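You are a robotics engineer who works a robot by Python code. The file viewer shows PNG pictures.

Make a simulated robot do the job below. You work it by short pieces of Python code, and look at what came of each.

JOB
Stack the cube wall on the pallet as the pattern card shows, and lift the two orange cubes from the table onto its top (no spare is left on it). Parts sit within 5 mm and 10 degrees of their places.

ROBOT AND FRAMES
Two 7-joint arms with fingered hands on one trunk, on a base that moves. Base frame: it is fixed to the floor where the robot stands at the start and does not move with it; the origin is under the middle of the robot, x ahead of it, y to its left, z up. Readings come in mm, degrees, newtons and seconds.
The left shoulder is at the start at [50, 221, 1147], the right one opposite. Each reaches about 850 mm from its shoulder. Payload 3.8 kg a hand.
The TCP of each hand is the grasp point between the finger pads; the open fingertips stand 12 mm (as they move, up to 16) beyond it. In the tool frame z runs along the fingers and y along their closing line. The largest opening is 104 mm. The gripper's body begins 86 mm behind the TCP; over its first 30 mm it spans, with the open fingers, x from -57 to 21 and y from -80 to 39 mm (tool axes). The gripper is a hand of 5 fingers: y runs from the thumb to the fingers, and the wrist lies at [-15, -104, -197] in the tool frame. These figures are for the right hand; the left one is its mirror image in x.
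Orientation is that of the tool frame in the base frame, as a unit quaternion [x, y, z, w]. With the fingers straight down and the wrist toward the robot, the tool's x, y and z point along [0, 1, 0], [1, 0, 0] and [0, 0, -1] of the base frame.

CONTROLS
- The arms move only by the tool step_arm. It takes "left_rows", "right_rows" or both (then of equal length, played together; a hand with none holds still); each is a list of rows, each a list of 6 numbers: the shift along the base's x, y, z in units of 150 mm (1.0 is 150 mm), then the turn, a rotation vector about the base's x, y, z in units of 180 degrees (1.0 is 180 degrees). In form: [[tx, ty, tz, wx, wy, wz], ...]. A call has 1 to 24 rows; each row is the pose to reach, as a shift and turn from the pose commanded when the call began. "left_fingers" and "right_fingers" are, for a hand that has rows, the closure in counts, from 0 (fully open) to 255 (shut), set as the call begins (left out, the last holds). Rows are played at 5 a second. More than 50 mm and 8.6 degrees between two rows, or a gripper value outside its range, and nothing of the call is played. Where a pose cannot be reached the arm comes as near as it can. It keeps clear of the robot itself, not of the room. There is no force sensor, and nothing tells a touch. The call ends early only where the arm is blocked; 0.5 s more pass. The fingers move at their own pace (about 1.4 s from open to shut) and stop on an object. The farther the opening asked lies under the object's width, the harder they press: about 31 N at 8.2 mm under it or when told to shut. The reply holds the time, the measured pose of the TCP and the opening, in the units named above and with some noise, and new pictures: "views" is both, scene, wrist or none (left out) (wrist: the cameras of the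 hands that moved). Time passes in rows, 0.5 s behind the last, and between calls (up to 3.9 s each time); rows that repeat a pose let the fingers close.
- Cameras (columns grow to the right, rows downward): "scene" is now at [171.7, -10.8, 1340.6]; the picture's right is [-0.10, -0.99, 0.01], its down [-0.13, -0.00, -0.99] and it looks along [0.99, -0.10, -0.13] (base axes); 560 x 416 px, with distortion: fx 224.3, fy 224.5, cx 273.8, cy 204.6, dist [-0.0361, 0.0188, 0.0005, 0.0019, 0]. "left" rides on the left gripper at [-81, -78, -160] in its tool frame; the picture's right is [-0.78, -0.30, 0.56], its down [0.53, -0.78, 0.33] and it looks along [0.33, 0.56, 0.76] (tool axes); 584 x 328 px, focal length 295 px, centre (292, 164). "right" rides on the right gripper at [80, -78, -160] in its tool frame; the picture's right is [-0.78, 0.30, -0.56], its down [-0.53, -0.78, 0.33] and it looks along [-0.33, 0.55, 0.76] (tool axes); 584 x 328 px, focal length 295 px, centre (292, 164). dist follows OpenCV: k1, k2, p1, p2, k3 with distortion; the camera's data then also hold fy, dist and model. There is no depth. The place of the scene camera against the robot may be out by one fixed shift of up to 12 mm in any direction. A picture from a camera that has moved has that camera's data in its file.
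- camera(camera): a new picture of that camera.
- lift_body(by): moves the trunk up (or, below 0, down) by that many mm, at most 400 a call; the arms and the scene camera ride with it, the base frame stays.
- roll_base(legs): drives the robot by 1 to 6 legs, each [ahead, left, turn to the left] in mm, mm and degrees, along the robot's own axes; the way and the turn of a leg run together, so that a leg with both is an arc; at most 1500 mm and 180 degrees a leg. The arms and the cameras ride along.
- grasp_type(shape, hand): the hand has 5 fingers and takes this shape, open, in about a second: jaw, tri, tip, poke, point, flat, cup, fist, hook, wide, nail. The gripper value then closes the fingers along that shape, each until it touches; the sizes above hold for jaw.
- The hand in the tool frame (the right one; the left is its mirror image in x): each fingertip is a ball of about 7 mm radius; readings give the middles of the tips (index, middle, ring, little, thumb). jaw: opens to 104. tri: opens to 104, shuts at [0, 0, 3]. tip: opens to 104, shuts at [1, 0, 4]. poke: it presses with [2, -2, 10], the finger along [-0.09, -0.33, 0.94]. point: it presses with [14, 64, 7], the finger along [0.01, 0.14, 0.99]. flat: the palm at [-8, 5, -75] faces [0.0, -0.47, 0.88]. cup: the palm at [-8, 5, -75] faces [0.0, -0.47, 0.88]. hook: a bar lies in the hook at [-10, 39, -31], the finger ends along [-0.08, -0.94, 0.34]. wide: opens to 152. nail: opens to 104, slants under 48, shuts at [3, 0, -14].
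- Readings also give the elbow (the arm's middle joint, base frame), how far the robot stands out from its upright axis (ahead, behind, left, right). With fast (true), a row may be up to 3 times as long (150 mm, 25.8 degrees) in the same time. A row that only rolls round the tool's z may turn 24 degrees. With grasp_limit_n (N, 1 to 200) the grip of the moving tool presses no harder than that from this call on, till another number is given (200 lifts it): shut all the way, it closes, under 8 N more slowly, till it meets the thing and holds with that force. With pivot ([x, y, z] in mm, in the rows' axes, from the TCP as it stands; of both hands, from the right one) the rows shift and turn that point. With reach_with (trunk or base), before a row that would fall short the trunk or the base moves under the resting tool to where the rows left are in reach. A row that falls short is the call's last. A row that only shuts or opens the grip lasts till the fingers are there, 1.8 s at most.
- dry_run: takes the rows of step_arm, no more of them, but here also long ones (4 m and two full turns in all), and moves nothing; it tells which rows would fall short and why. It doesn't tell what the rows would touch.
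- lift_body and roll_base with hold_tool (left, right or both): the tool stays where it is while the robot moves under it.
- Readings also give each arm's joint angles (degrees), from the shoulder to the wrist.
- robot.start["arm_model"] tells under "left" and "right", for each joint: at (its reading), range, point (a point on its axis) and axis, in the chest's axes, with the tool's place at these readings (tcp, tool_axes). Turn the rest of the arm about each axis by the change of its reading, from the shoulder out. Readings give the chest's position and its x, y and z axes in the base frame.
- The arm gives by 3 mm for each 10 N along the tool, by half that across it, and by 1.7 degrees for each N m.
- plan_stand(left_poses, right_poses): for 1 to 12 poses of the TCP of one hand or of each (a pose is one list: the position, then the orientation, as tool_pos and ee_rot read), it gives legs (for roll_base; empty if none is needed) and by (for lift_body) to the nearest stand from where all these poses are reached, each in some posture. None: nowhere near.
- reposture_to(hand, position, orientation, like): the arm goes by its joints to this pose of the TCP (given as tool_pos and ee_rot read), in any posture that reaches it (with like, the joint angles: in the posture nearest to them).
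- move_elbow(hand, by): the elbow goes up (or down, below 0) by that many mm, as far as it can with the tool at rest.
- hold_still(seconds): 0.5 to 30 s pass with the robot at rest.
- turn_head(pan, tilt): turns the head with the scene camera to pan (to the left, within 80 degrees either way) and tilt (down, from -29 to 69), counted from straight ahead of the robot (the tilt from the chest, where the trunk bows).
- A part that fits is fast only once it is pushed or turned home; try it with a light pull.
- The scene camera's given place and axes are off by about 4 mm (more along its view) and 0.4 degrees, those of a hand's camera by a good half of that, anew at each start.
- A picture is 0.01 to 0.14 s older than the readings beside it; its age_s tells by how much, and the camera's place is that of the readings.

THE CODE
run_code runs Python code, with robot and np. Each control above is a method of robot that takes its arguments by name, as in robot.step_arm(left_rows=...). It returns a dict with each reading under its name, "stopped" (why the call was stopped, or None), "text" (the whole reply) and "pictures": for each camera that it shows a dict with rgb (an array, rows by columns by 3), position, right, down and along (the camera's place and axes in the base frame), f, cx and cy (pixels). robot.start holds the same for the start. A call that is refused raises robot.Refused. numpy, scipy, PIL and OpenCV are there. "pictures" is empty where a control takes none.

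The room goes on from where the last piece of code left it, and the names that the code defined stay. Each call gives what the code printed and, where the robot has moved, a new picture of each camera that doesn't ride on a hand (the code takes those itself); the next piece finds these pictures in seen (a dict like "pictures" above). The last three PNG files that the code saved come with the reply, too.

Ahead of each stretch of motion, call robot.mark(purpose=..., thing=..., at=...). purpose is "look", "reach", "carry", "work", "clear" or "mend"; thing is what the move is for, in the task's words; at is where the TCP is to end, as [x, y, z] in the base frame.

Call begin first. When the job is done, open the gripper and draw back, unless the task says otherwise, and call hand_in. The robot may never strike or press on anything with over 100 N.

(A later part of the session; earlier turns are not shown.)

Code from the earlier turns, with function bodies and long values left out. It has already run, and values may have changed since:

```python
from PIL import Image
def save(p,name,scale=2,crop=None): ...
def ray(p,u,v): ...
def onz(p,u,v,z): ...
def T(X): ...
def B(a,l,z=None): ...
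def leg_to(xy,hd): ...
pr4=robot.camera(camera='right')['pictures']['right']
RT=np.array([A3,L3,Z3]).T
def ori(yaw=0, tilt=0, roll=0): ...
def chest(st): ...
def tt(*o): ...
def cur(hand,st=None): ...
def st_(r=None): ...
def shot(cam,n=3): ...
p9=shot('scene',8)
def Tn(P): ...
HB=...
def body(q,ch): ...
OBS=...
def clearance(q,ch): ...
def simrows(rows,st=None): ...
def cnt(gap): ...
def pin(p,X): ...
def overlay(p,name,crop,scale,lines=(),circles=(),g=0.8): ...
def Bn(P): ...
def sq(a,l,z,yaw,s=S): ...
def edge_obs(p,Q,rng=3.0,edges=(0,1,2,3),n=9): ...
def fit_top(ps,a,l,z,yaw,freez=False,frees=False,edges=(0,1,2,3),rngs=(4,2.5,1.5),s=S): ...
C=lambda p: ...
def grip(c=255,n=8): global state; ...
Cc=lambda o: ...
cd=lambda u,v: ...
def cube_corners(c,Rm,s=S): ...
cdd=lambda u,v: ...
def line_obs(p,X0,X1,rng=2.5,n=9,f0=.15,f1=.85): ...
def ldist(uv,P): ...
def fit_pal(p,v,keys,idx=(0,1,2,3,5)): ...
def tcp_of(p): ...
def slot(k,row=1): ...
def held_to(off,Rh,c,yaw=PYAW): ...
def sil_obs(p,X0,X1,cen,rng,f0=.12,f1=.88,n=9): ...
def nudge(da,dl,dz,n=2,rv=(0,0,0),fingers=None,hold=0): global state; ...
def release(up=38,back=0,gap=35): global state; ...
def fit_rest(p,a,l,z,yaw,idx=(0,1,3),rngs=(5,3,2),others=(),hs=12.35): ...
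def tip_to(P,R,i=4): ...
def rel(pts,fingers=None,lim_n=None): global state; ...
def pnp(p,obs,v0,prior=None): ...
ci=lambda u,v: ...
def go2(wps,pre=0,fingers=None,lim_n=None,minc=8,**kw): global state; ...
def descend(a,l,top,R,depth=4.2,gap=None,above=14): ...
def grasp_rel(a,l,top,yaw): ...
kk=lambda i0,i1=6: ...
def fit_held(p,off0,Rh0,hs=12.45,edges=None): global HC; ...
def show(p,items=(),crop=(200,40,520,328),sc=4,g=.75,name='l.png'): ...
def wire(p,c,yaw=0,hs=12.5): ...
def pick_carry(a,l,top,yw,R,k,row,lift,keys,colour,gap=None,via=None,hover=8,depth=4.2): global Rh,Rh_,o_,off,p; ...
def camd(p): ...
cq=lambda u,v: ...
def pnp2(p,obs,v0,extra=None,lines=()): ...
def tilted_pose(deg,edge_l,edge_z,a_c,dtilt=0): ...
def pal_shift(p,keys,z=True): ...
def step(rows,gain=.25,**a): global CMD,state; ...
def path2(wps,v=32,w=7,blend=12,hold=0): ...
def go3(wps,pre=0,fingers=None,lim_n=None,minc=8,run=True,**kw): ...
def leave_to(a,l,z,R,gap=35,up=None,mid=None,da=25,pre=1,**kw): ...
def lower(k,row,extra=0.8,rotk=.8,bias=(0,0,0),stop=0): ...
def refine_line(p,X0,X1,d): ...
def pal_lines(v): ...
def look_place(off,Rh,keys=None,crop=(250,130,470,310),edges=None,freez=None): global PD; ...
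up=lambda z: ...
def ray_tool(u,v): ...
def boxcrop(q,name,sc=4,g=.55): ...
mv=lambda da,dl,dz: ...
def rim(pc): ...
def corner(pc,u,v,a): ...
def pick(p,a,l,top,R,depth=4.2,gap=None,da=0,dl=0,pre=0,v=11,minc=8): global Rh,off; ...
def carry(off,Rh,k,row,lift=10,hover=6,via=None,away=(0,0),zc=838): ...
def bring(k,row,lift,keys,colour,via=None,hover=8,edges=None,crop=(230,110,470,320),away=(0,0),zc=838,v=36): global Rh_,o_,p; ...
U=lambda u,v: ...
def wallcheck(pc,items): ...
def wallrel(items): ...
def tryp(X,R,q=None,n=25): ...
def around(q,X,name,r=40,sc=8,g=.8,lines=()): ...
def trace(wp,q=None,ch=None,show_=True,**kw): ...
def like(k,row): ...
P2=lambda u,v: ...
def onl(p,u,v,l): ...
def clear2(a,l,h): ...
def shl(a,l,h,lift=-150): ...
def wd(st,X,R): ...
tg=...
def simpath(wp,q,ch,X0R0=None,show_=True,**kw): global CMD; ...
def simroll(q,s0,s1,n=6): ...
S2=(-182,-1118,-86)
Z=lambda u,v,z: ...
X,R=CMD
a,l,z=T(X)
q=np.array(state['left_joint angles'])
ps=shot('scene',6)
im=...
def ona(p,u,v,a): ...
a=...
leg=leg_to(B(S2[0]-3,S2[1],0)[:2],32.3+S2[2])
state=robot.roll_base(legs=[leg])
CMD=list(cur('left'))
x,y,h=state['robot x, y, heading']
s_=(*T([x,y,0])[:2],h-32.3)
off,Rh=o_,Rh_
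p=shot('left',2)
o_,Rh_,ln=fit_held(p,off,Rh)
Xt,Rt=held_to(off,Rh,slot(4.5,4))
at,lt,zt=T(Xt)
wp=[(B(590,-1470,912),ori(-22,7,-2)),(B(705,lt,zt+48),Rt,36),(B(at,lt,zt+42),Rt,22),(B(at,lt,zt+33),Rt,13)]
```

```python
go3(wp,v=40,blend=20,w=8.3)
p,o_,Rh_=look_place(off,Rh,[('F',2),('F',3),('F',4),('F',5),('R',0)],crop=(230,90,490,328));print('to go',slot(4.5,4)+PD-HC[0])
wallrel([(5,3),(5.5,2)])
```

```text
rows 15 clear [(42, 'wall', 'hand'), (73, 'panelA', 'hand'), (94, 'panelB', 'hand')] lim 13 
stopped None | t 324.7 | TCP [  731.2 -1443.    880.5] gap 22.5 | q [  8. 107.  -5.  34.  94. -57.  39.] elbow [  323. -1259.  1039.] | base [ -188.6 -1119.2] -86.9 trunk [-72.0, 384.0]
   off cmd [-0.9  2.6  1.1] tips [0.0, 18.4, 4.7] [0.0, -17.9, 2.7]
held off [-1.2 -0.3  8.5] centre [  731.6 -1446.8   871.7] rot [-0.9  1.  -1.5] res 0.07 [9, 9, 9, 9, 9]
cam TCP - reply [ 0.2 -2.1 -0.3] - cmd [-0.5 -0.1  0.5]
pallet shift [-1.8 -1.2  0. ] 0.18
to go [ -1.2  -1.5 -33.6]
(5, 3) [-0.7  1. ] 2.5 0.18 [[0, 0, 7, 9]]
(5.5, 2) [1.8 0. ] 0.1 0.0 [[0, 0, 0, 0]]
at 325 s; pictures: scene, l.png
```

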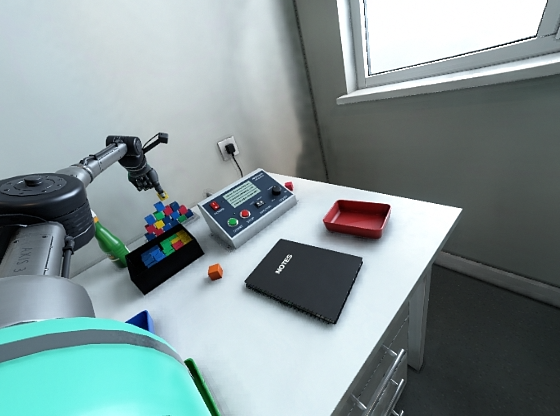

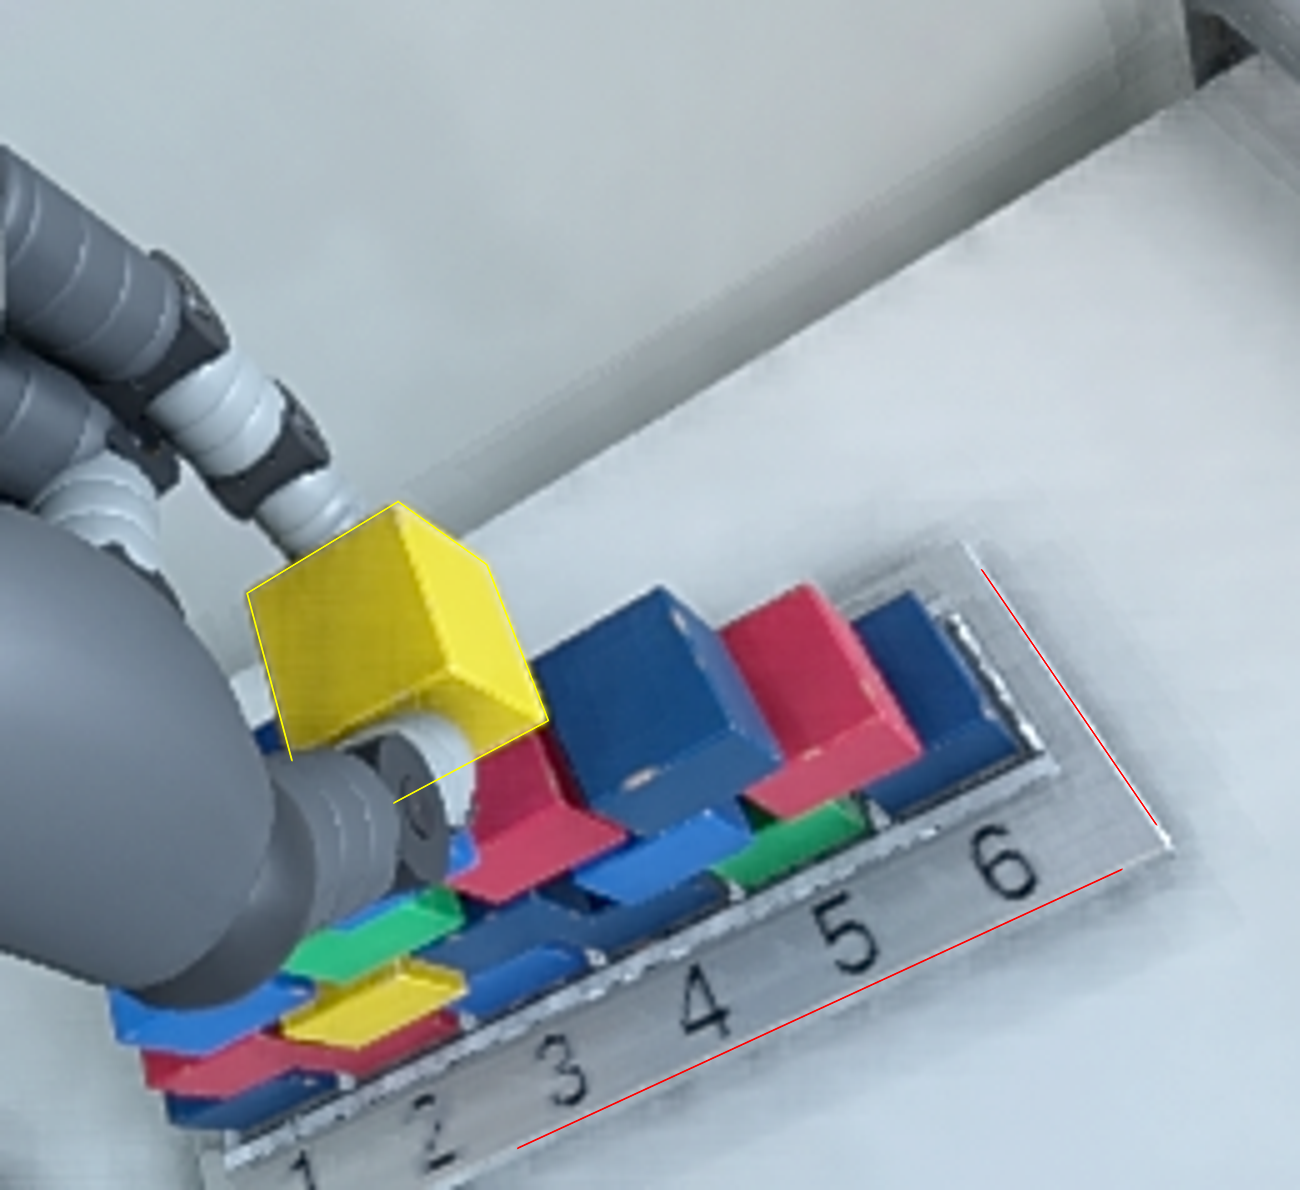

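```python
lower(4.5,4,extra=0,bias=(-.6,-.6,0),stop=6.5)
off,Rh=o_,Rh_
p,o_,Rh_=look_place(off,Rh,[('F',2),('F',3),('F',4),('F',5),('R',0)],crop=(230,90,490,328));print('to go',slot(4.5,4)+PD-HC[0])
wallrel([(5,3)])
```

```text
correction [ -1.8  -2.1 -27.1] [ 0.7 -0.8  1. ]
stopped None | t 326.2 | TCP [  728.8 -1448.1   852.2] gap 22.1 | q [ 10. 106.  -9.  38.  90. -55.  45.] elbow [  327. -1253.  1032.] | base [ -188.6 -1119.2] -86.9 trunk [-72.0, 384.0]
   off cmd [-1.1 -0.9 -0.4] tips [0.0, 18.4, 4.7] [1.1, -17.7, 2.8]
held off [-0.8 -0.4  8.1] centre [  731.4 -1449.2   844.8] rot [-1.3  1.9 -2.4] res 0.12 [9, 9, 9, 9, 9]
cam TCP - reply [2.3 0.1 0.6] - cmd [ 1.2 -0.7  0.3]
pallet shift [-0.   0.7  0.3] 0.1
to go [ 0.8  2.7 -6.4]
(5, 3) [0. 0.] 0.0 0.0 [[0, 0, 0, 0]]
at 326 s; pictures: scene, l.png
```

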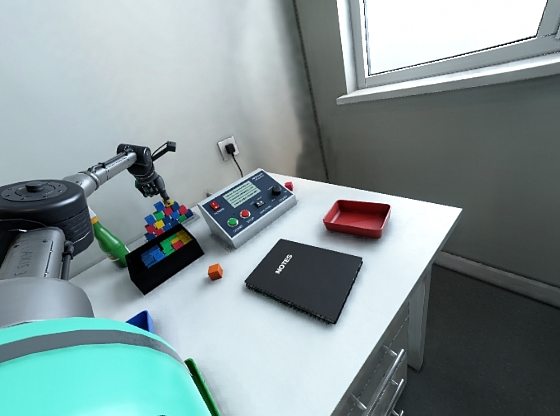

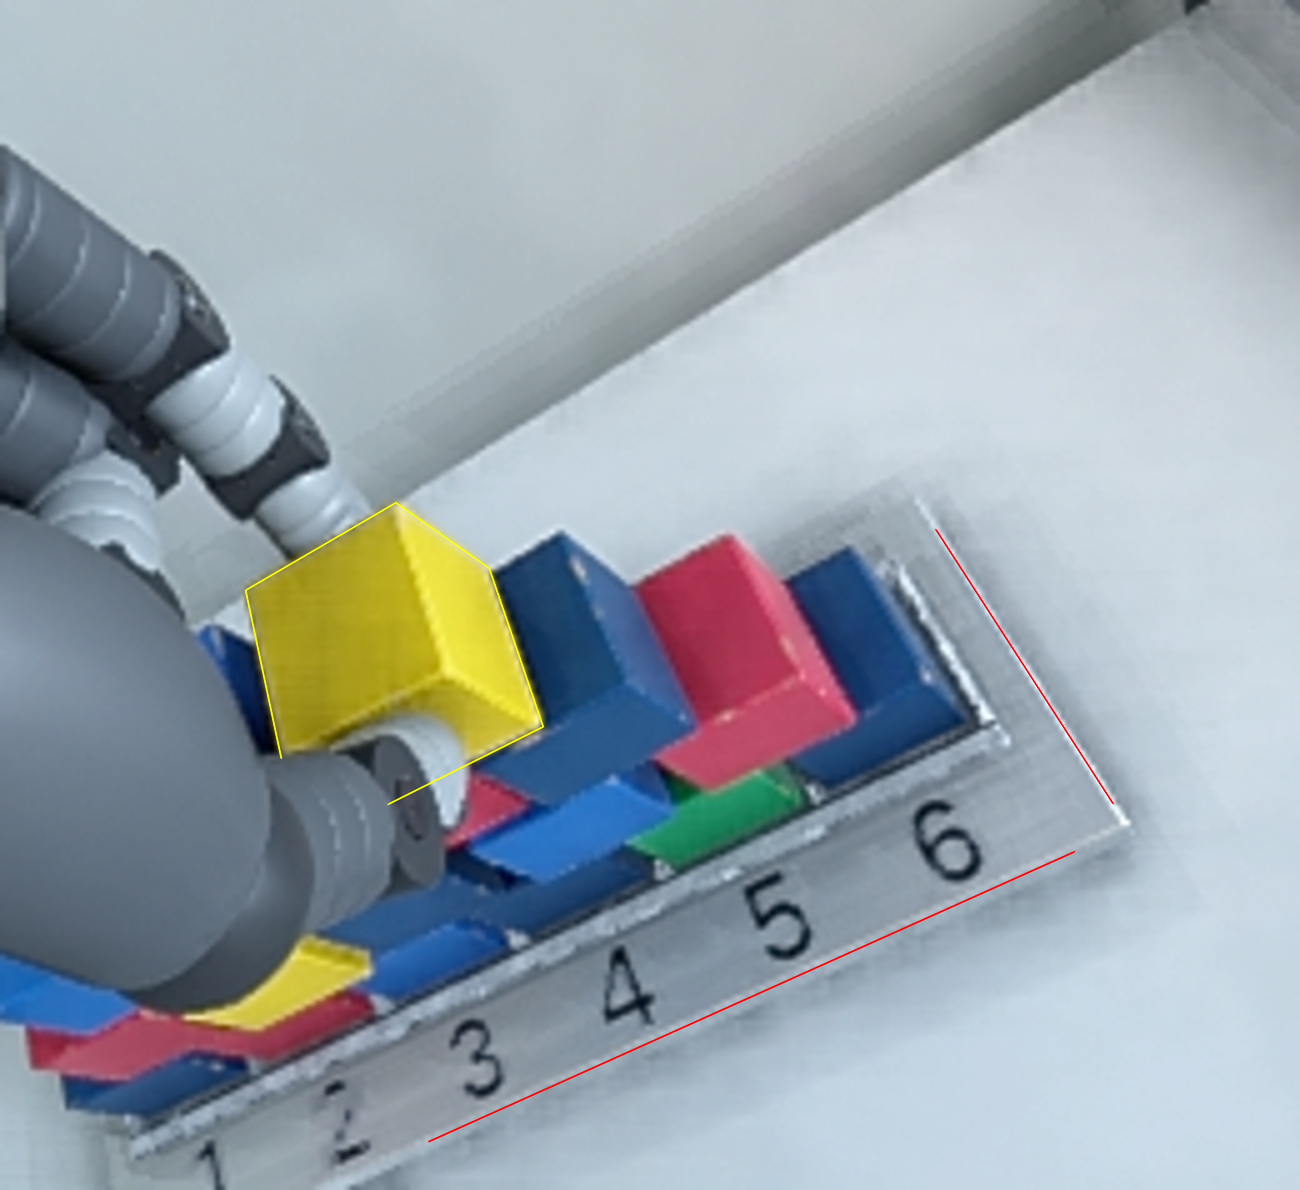

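```python
lower(4.5,4,extra=-.9,rotk=.35,bias=(-.5,-.7,0))
off,Rh=o_,Rh_
p,o_,Rh_=look_place(off,Rh,[('F',2),('F',3),('F',4),('F',5),('R',0)],crop=(230,90,490,328));print('to go',slot(4.5,4)+PD-HC[0],'like',like(4.5,4))
ps=shot('scene',8);pS2=ps
save(pr4,'a.png',7,(240,0,360,130));save(p9,'b.png',8,(375,135,475,215));save(pS2,'c.png',11,(235,155,315,225))
```

```text
correction [ 0.3  2.  -6.4] [ 0.4 -0.7  0.7]
stopped None | t 327.3 | TCP [  728.9 -1445.6   849.5] gap 23.0 | q [ 13. 105. -12.  40.  88. -54.  48.] elbow [  327. -1247.  1032.] | base [ -188.6 -1119.2] -86.9 trunk [-72.0, 384.0]
   off cmd [-1.1 -0.3  2.4] tips [0.0, 18.4, 4.7] [1.3, -16.6, 1.0]
held off [-1.1 -0.4  6.7] centre [  730.4 -1446.4   844.3] rot [-0.6  1.  -0.9] res 0.08 [9, 9, 9, 9, 9]
cam TCP - reply [1.1 0.6 1.5] - cmd [0.2 0.4 3.7]
pallet shift [-1.6  1.1  1.7] 0.19
to go [ 0.2  0.4 -4.5] like [2.4 1.5]
at 327 s; pictures: scene, a.png, b.png, c.png
```

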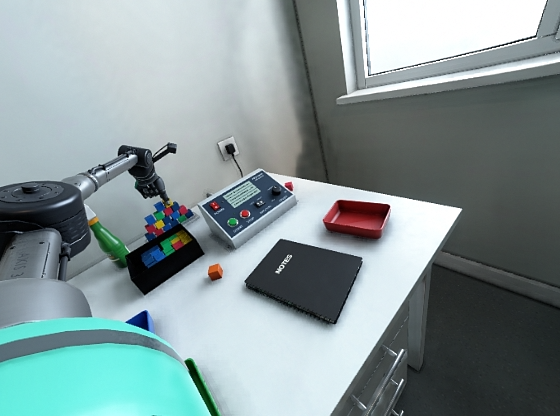

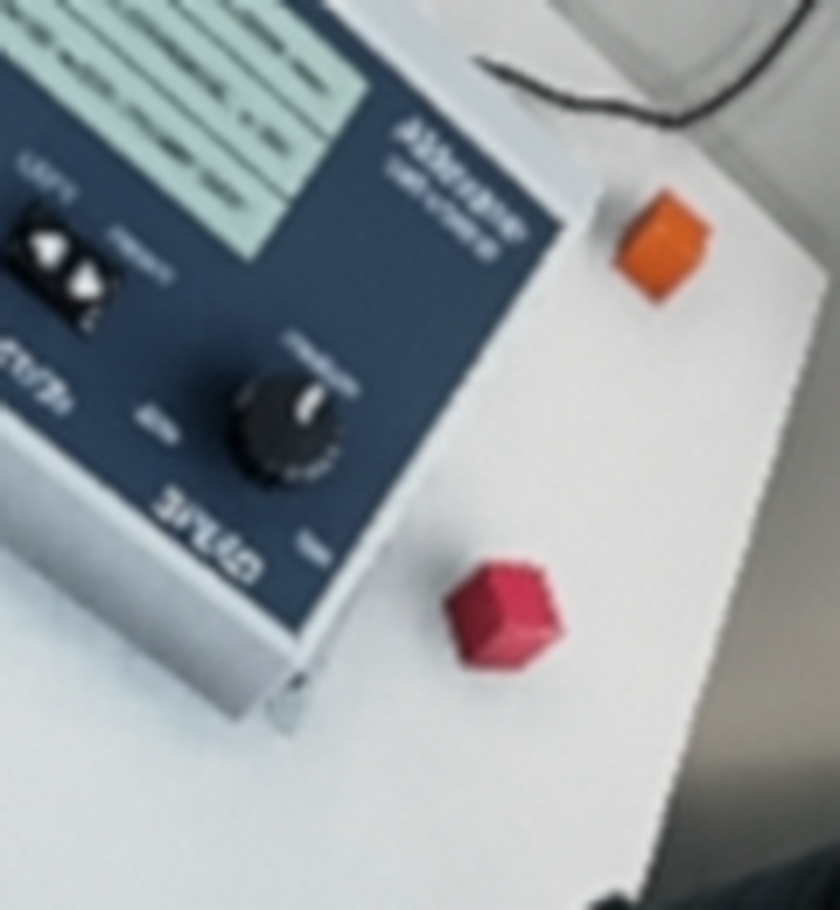

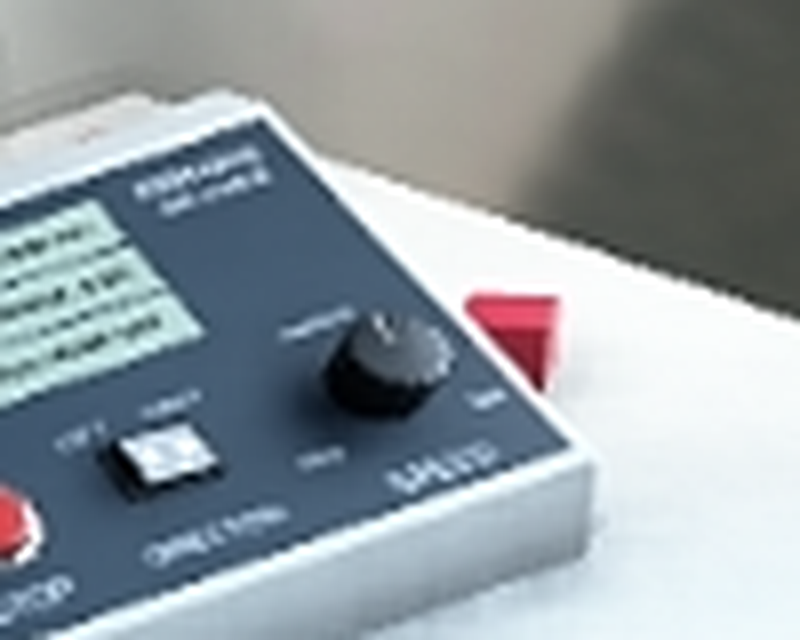

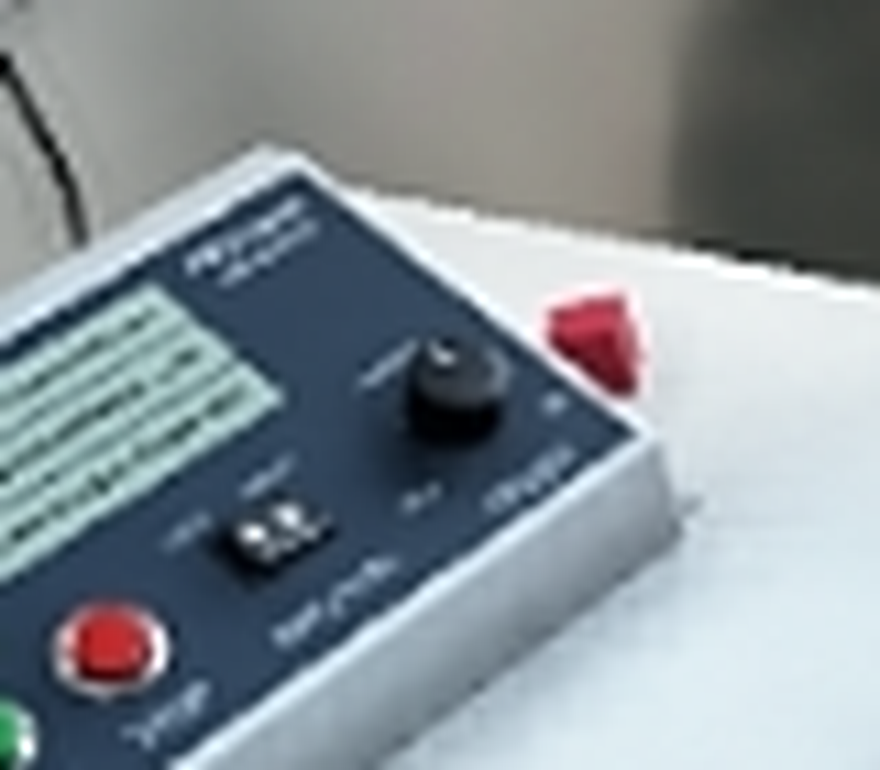

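```python
A_=lambda u,v:(pr4,240+u/7-.5,v/7-.5);B_=lambda u,v:(p9,375+u/8-.5,135+v/8-.5);C_=lambda u,v:(pS2,235+u/11-.5,155+v/11-.5)
for nm,o in {'face top right':[A_(566,224),B_(263,115),C_(302,170)],'back top':[A_(600,185),B_(225,90),C_(265,142)],'face front right':[A_(298,637),B_(575,443),C_(643,430)],'front corner':[A_(300,665),B_(595,455),C_(660,435)],'knob':[A_(290,425),B_(403,347),C_(460,372)],'red top':[A_(522,595),B_(515,312),C_(590,315)],'foot':[A_(237,722),B_(588,553),C_(682,535)]}.items(): print(nm,tt(*o))
```

```text
face top right (array([  524.2, -1739.8,   853.5]), [0.5, 1.3, 1.8])
back top (array([  545.7, -1743. ,   857.4]), [0.4, 1.8, 2.0])
face front right (array([  396. , -1739.8,   786.4]), [0.8, 1.2, 2.0])
front corner (array([  394.2, -1744.8,   781.6]), [0.4, 1.1, 1.2])
knob (array([  420.9, -1704.2,   820.5]), [0.4, 0.6, 1.0])
red top (array([  482.5, -1799.8,   776.3]), [0.9, 1.3, 1.7])
foot (array([  393.3, -1743.6,   749.1]), [0.1, 0.2, 0.1])
at 327 s; pictures: none, as the robot has not moved
```

```python
import inspect
print(T(cur('left')[0]))
print(OBS)
```

```text
[  728.9 -1445.6   849.5]
{'bottle': (663, 750, -1270, -1212, 746, 860), 'neck': (682, 730, -1262, -1220, 860, 925), 'head': (670, 760, -1260, -1210, 925, 968), 'panelA': (500, 580, -1760, -1500, 746, 852), 'panelB': (395, 500, -1760, -1500, 746, 822), 'box': (475, 615, -1434, -1258, 746, 802), 'wall': (820, 900, -3000, 0, 0, 2000), 'table': (5, 815, -1895, 0, 715, 746), 'conv': (140, 360, -1115, -250, 746, 835), 'micro': (90, 260, -840, -560, 746, 945), 'bins': (55, 375, -1305, -1150, 746, 780), 'redbin': (100, 255, -1802, -1675, 746, 784)}
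at 327 s; pictures: none, as the robot has not moved
```

```python
from PIL import Image
ps=shot('scene',3); pl=shot('left',2)
Image.fromarray(np.uint8(np.clip(ps['rgb'],0,255))).resize((1400,1040),Image.LANCZOS).save('s.png')
Image.fromarray(np.uint8(np.clip(pl['rgb'],0,255))).resize((1168,656),Image.LANCZOS).save('l.png')
print(state['text'])
```

```text
clock: 327.3
left_tool_pos: [1730.6, -576.4, 849.5]
left_ee_rot: [0.477, 0.877, 0.033, 0.044]
left_finger_gap: 23.0
left_shape: tip
left_fingertips: [[0.0, 18.4, 4.7], [9.0, -1.5, -58.1], [24.7, -3.5, -65.3], [36.5, -4.8, -71.6], [1.3, -16.6, 1.0]]
left_joint angles: [12.8, 105.4, -12.1, 40.4, 88.1, -54.2, 47.5]
left_elbow: [1284.8, -623.5, 1031.8]
right_tool_pos: [603.5, -1123.7, 513.4]
right_ee_rot: [0.939, 0.301, -0.05, -0.161]
right_finger_gap: 103.7
right_shape: jaw
right_fingertips: [[5.3, 58.6, 2.7], [-11.1, 58.4, 4.6], [-27.9, 59.1, -0.1], [-42.7, 56.8, -18.8], [-0.5, -58.8, 1.9]]
right_joint angles: [50.9, 109.2, -111.4, 140.3, -16.7, -32.1, 97.2]
right_elbow: [412.6, -1142.8, 1023.3]
left joints allow a turn about the tool's z of: [30.0, -20.0]
trunk travel left (down, up): [-72.0, 384.0]
robot x, y, heading: [780.6, -790.8, -54.6]
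stands out: [400.0, 366.0, 938.0, 577.0]
chest position: [829.1, -854.1, 981.5]
chest axes: [[0.5373, -0.7562, -0.3734], [0.8153, 0.5791, 0.0005], [0.2159, -0.3047, 0.9277]]
head pan, tilt: [47.9, 15.0]
at 327 s; pictures: s.png, l.png
```

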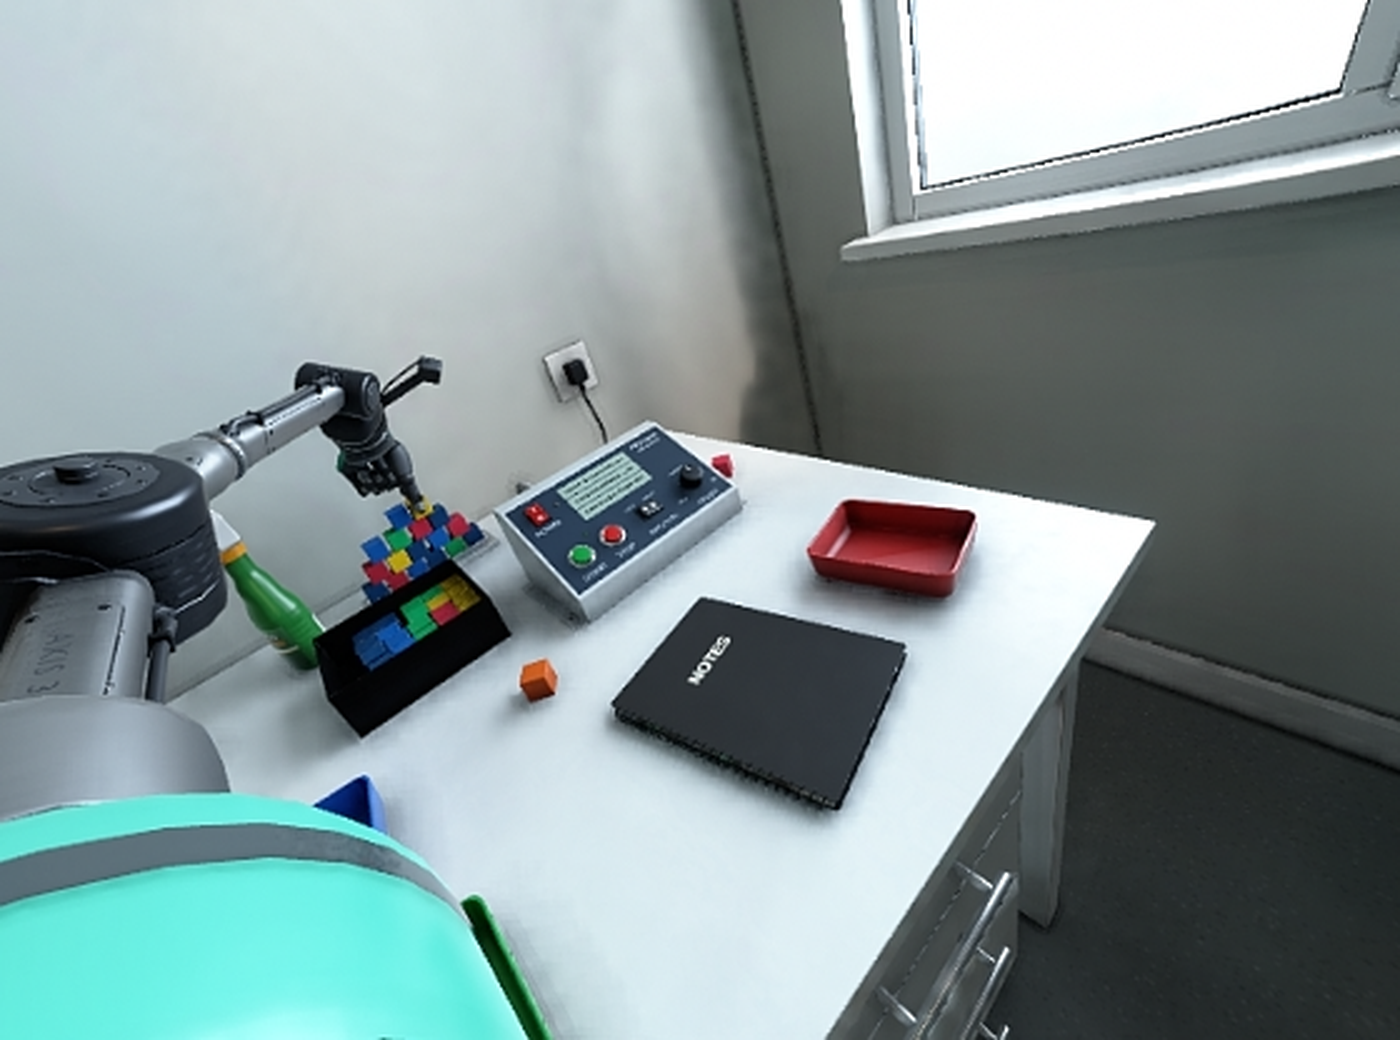

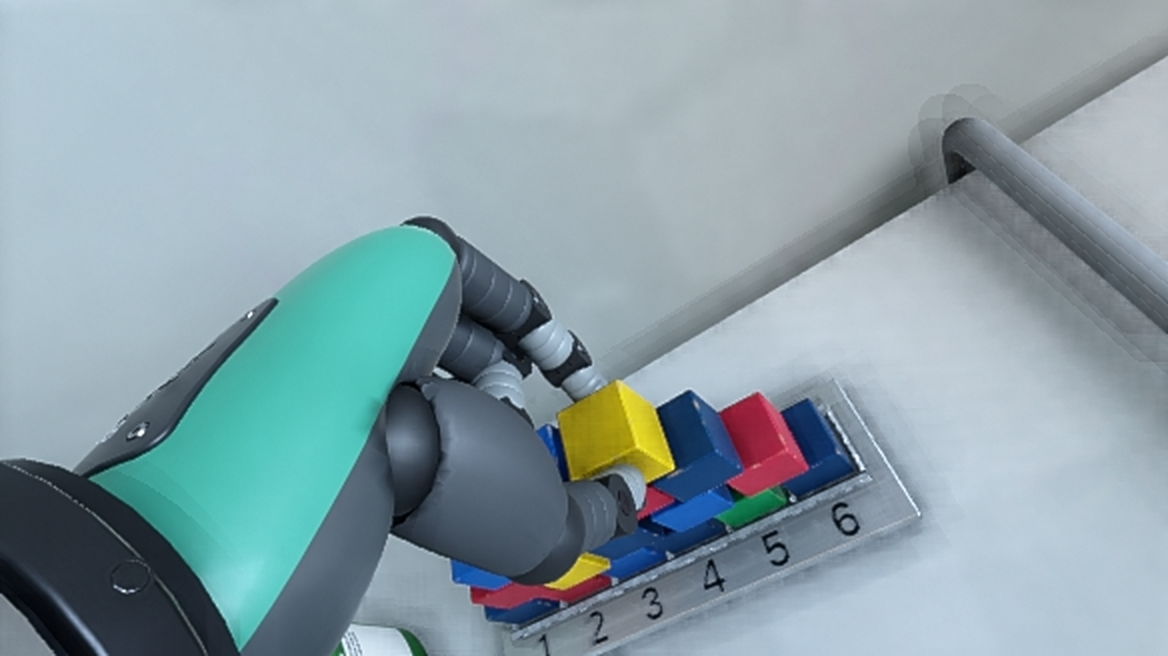

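```python
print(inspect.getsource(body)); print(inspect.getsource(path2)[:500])
pc=C(pl)
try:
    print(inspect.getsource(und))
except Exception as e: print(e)
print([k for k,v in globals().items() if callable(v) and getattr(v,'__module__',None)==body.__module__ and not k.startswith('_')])
```

```text
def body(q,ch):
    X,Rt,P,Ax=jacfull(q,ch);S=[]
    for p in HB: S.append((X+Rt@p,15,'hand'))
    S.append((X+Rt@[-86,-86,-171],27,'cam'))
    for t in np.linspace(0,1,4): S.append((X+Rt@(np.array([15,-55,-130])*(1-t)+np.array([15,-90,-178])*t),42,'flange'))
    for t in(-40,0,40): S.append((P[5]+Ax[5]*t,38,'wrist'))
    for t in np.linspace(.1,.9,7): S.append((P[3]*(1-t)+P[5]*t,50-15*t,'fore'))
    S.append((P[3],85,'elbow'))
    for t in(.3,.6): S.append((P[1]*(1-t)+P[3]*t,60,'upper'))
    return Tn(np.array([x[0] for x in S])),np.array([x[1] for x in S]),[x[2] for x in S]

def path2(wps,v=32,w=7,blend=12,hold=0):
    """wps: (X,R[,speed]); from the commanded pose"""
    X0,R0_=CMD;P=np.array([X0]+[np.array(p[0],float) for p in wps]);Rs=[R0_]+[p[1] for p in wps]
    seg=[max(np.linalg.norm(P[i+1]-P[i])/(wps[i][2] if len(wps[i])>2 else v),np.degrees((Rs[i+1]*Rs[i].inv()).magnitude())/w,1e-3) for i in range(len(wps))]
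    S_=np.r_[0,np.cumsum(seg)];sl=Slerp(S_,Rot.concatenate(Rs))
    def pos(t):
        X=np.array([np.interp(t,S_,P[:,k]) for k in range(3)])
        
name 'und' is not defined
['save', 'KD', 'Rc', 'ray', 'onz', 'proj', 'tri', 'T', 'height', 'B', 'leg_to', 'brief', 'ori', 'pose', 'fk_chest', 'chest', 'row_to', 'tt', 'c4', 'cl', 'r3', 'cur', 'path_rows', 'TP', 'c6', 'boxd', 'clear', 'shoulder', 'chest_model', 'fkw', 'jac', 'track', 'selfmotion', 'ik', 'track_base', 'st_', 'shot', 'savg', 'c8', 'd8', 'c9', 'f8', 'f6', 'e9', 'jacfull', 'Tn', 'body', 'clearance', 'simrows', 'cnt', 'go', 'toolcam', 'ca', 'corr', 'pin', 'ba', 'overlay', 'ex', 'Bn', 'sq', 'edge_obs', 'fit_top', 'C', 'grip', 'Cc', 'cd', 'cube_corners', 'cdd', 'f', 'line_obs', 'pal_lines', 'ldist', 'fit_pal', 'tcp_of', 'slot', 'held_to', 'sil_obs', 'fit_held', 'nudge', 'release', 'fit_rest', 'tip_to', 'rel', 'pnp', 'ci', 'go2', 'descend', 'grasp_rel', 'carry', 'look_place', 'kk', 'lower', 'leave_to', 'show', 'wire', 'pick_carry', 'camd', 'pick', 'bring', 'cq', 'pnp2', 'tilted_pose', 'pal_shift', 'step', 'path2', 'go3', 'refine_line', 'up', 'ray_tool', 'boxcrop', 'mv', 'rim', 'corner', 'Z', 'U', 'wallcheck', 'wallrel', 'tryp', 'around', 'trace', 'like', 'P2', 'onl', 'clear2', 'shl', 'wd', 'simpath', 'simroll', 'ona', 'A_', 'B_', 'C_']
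at 327 s; pictures: none, as the robot has not moved
```

```python
print(np.array(HB))
OBS0=dict(OBS)
for k in ('panelA','panelB'): OBS.pop(k)
for i,a_ in enumerate(np.arange(390,530,10)):
    OBS['pan%d'%i]=(a_,a_+10,-1746,-1500,746,782+(a_+10-394)*72/130)
OBS['panT']=(524,556,-1746,-1500,746,858)
OBS['knob']=(403,440,-1722,-1686,780,823)
q0=np.array(state['left_joint angles']);ch0=chest(state)
for yaw,roll in ((-47,10),(-47,15),(-47,20),(-40,15)):
    R=ori(yaw,7,roll)
    wp=[(B(729,-1446,868),CMD[1],16),(B(720,-1450,897),CMD[1]),(B(600,-1640,905),ori(yaw*.6,7,roll*.6)),(B(492,-1796,900),R),(B(487,-1801,810),R),(B(487,-1801,766),R)]
    print(yaw,roll);o=trace(wp,show_=False)
    q=o[-1][1].astype(float);print('  wd',wd(S2,B(487,-1801,766),R),clearance(q,ch0)[:3])
```

```text
[[ -10.  -45. -110.]
 [ -10.  -15. -110.]
 [ -10.  -45.  -80.]
 [ -10.   15.  -80.]
 [ -10.   35.  -55.]
 [ -10.   30.  -35.]
 [ -10.    0.  -40.]
 [  17.  -45. -110.]
 [  17.  -15. -110.]
 [  17.  -45.  -80.]
 [  17.   15.  -80.]
 [  17.   35.  -55.]
 [  17.   30.  -35.]
 [  17.    0.  -40.]
 [  44.  -45. -110.]
 [  44.  -15. -110.]
 [  44.  -45.  -80.]
 [  44.   15.  -80.]
 [  44.   35.  -55.]
 [  44.   30.  -35.]
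 [  44.    0.  -40.]]
-47 10
21 (3, 'pan9', 'hand') (array([-47., 138.,  23.,  39., 108., -38.,  38.]), array([  240., -1433.,  1022.]), (3, 'pan9', 'hand'))
  wd 603.2628579421548 [(5, 'pan9', 'hand'), (8, 'pan8', 'hand'), (9, 'pan10', 'hand')]
-47 15
21 (8, 'pan8', 'hand') (array([-49., 141.,  22.,  37., 106., -41.,  38.]), array([  229., -1443.,  1017.]), (8, 'pan8', 'hand'))
  wd 606.4874372567971 [(9, 'pan8', 'hand'), (10, 'pan9', 'hand'), (12, 'pan7', 'hand')]
-47 20
21 (12, 'pan8', 'hand') (array([-51., 144.,  21.,  33., 104., -44.,  38.]), array([  219., -1454.,  1010.]), (12, 'pan8', 'hand'))
  wd 610.3596861727513 [(20, 'pan10', 'hand'), (20, 'pan11', 'hand'), (20, 'pan8', 'hand')]
-40 15
21 (11, 'pan10', 'hand') (array([-73., 153.,  34.,  -7., 119., -54.,  22.]), array([  172., -1482.,   918.]), (11, 'pan10', 'hand'))
  wd 614.7052633634173 [(8, 'pan11', 'hand'), (8, 'pan12', 'hand'), (9, 'pan10', 'hand')]
at 327 s; pictures: none, as the robot has not moved
```

```python
Rr_=ori(-47,7,18)
X0=T(CMD[0])
wp=[(B(X0[0],X0[1],X0[2]+18),CMD[1],16),(B(722,-1450,897),CMD[1]),(B(600,-1640,908),ori(-28,7,11)),(B(490,-1806,898),Rr_),(B(486,-1806,808),Rr_,26)]
go3(wp,pre=1,run=False,blend=25,v=38)
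robot.mark(purpose='reach',thing='loose red cube on the table',at=B(486,-1806,808).tolist())
go3(wp,pre=1,fingers=cnt(38),blend=25,v=38)
p=shot('left',3)
v,e,n=fit_top(C(p),487,-1801,770,-48,rngs=(8,4,2.5,1.5));print(v,e,n)
show(p,[v],crop=(0,0,584,328),sc=2.4)
```

```text
rows 19 clear [(22, 'pan12', 'hand'), (23, 'pan11', 'hand'), (24, 'pan13', 'hand')] lim 0 [-48. 144.  23.  31. 107. -47.  33.]
rows 19 clear [(22, 'pan12', 'hand'), (23, 'pan11', 'hand'), (24, 'pan13', 'hand')] lim 0 
stopped None | t 332.5 | TCP [  484.8 -1806.3   808.4] gap 38.6 | q [-48. 143.  24.  32. 105. -47.  34.] elbow [  220. -1451.  1021.] | base [ -188.6 -1119.2] -86.9 trunk [-72.0, 384.0]
   off cmd [-1.2 -0.3  0.4] tips [-0.5, 25.8, 4.1] [0.5, -26.8, 3.0]
[  490.2 -1801.5   770.    -52.3    25. ] 0.09 [[0, 0, 0, 7]]
at 332 s; pictures: scene, l.png
```

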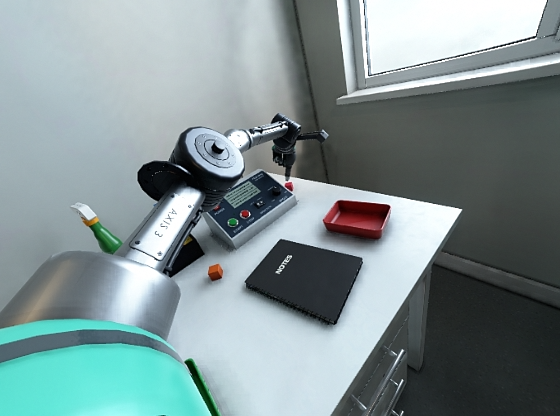

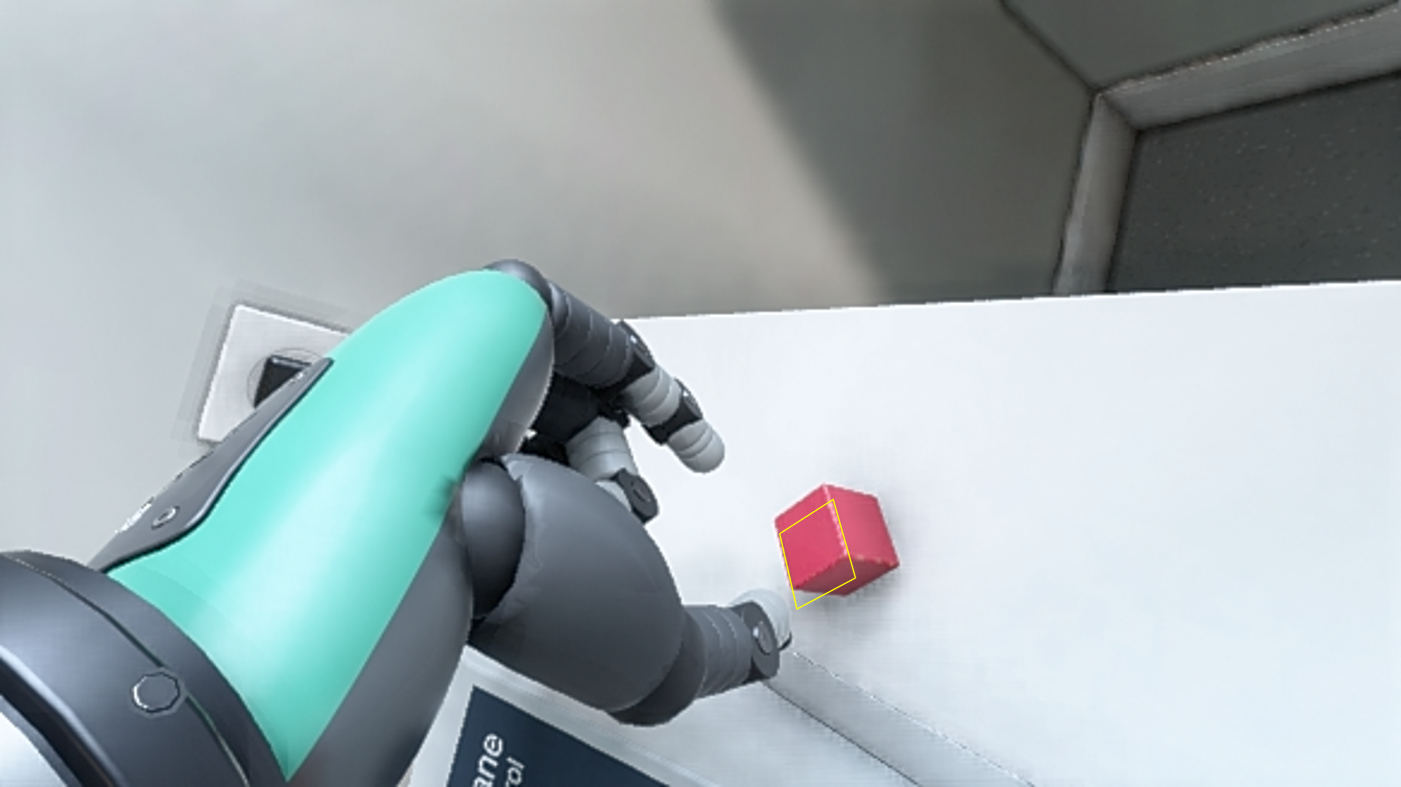

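```python
pc=C(p)
cs_=np.array([T(onz(pc,u/2.4,v_/2.4,770)) for u,v_ in ((775,520),(828,485),(846,553),(793,592))]);print(cs_,cs_.mean(0))
c0=cs_.mean(0)
v,e,n,ln=fit_rest(pc,c0[0],c0[1],757.5,-48);print(v,e,n)
v2,e,n,ln2=fit_rest(pc,*v,idx=(0,1,2,3));print(v2,e,n)
print(fit_top(pc,v[0],v[1],770,v[3]))
for u,v_ in ((790,650),(1035,787),(765,680),(920,787)): print('panel base',T(onz(pc,u/2.4,v_/2.4,746)))
overlay(pc,'l.png',(270,160,420,280),8,[ln])
print(T(tcp_of(p)[0]),T(CMD[0]))
```

```text
[[  510.8 -1807.2   770. ]
 [  490.8 -1822.6   770. ]
 [  477.7 -1804.8   770. ]
 [  495.2 -1788.    770. ]] [  493.6 -1805.7   770. ]
[  495.2 -1805.7   757.5   -52.9] 0.24 [9, 9, 9, 9, 9, 9]
[  498.2 -1805.5   754.2   -50.3] 0.06 [9, 9, 9, 9, 9, 9]
(array([  494.3, -1806.9,   770. ,   -50.4,    25. ]), 0.15, [[9, 1, 3, 9]])
panel base [  514.8 -1763.8   746. ]
panel base [  424.5 -1764.    746. ]
panel base [  523.5 -1749.8   746. ]
panel base [  454.7 -1748.1   746. ]
[  486.  -1805.4   810.5] [  485.7 -1806.1   808.1]
at 332 s; pictures: l.png
```

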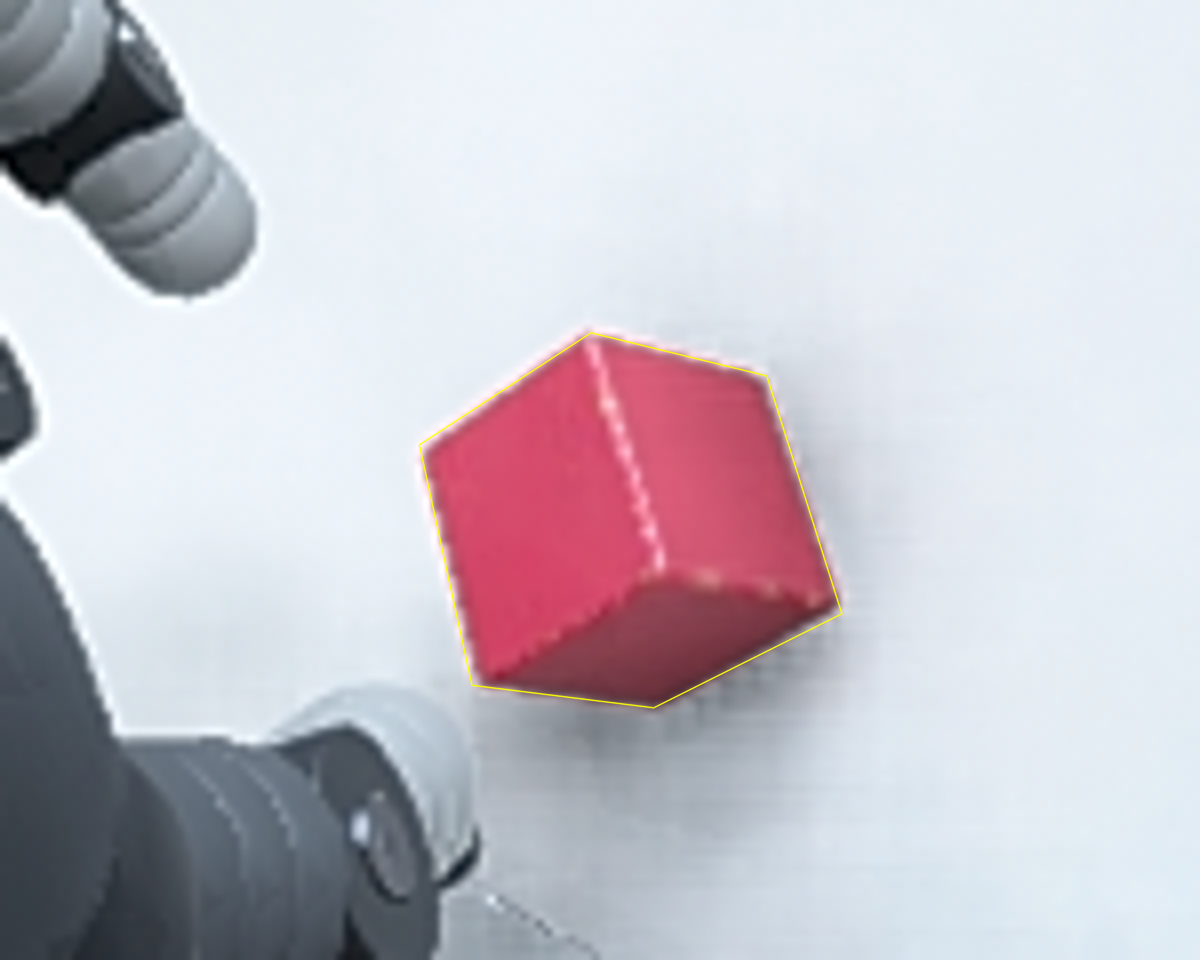

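```python
for k in list(OBS):
    if k.startswith('pan'): b=list(OBS[k]);b[2]=-1750;OBS[k]=tuple(b)
Rr_=ori(-51,7,18)
print(wd(S2,B(494,-1806,766),Rr_))
go3([(B(493,-1806,783),Rr_),(B(493,-1806,766),Rr_)],run=False,v=11)
robot.mark(purpose='reach',thing='loose red cube on the table',at=B(494,-1806,766).tolist())
pick(p,494.8,-1805.9,770.5,Rr_,depth=4.6)
p=shot('left',3);pc=C(p)
v,e,n,ln=fit_rest(pc,494.8,-1805.9,758,-51);print(v,e,n,T(tcp_of(p)[0]))
overlay(pc,'l.png',(230,110,470,320),5,[ln])
```

```text
612.1214841007823
rows 6 clear [(5, 'pan9', 'hand'), (8, 'pan10', 'hand'), (8, 'pan8', 'hand')] lim 4 [-52. 141.  25.  33. 105. -41.  32.]
rows 6 clear [(4, 'pan9', 'hand'), (7, 'pan10', 'hand'), (7, 'pan8', 'hand')] lim 4 
Traceback (most recent call last):
  File "code185", line 8, in <module>
    pick(p,494.8,-1805.9,770.5,Rr_,depth=4.6)
    ~~~~^^^^^^^^^^^^^^^^^^^^^^^^^^^^^^^^^^^^^
  File "code119", line 7, in pick
    go3(wp+[(Xt,R)],fingers=None if gap is None else cnt(gap),v=v,blend=6,pre=pre,minc=minc)
    ~~~^^^^^^^^^^^^^^^^^^^^^^^^^^^^^^^^^^^^^^^^^^^^^^^^^^^^^^^^^^^^^^^^^^^^^^^^^^^^^^^^^^^^^
  File "code81", line 43, in go3
    if w[0][0]<minc: raise RuntimeError('clearance')
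                     ^^^^^^^^^^^^^^^^^^^^^^^^^^^^^^^
RuntimeError: clearance
at 332 s; pictures: scene
```

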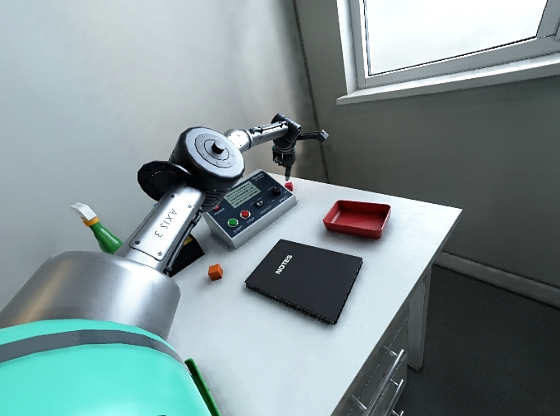

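```python
for yaw,tilt,roll in ((-51,7,18),(-51,7,22),(-51,7,25),(-48,7,22),(-51,4,22),(-51,10,22)):
    R=ori(yaw,tilt,roll);Xt=B(494.1,-1806.3,765.2)-R.apply([0,0,3.2])*[1,1,0]
    Cc_=Tn(Xt+R.apply(np.array(HB)));res=[]
    for k,b in OBS.items():
        if k.startswith('pan'):
            d=np.linalg.norm(np.maximum(np.maximum(np.array(b[0::2])-Cc_,Cc_-np.array(b[1::2])),0),axis=1)-15;res.append((round(d.min(),1),HB[d.argmin()],Cc_[d.argmin()].round()))
    rows=path2([(Xt+[0,0,17],R),(Xt,R)],v=11,blend=6)
    print(yaw,tilt,roll,min(res,key=lambda x:x[0]),round(wd(S2,Xt,R)),simrows(rows)[1:],robot.dry_run(left_rows=rows)['text'][:60])
overlay(C(p),'l.png',(150,180,480,328),4,[(pin(C(p),Bn(np.array([[394,-1744,746],[394,-1744,782],[524,-1744,854],[546,-1744,857],[560,-1744,746]]))),(255,255,0))])
```

```text
-51 7 18 (np.float64(1.3), array([ 44., -45., -80.]), array([  471., -1753.,   849.])) 612 (array([-53., 141.,  25.,  32., 106., -41.,  32.]), 4) every row is in reach
left fingertips at the last pose, as n
-51 7 22 (np.float64(6.1), array([ 44., -45., -80.]), array([  466., -1757.,   850.])) 614 (array([-54., 144.,  24.,  30., 104., -43.,  32.]), 3) every row is in reach
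left fingertips at the last pose, as n
-51 7 25 (np.float64(8.9), array([ 44., -45., -80.]), array([  462., -1760.,   850.])) 616 (array([-56., 146.,  23.,  28., 104., -44.,  32.]), 1) every row is in reach
left fingertips at the last pose, as n
-48 7 22 (np.float64(7.6), array([ 44., -45., -80.]), array([  464., -1758.,   850.])) 619 (array([-57., 146.,  25.,  24., 106., -46.,  32.]), 1) every row is in reach
left fingertips at the last pose, as n
-51 4 22 (np.float64(7.8), array([ 44., -45., -80.]), array([  469., -1760.,   852.])) 624 (array([-63., 147.,  31.,  14., 112., -48.,  19.]), -2) every row is in reach
left fingertips at the last pose, as n
-51 10 22 (np.float64(3.5), array([ 44., -45., -80.]), array([  463., -1753.,   847.])) 606 (array([-50., 143.,  18.,  38.,  99., -39.,  42.]), 4) every row is in reach
left fingertips at the last pose, as n
at 332 s; pictures: scene, l.png
```

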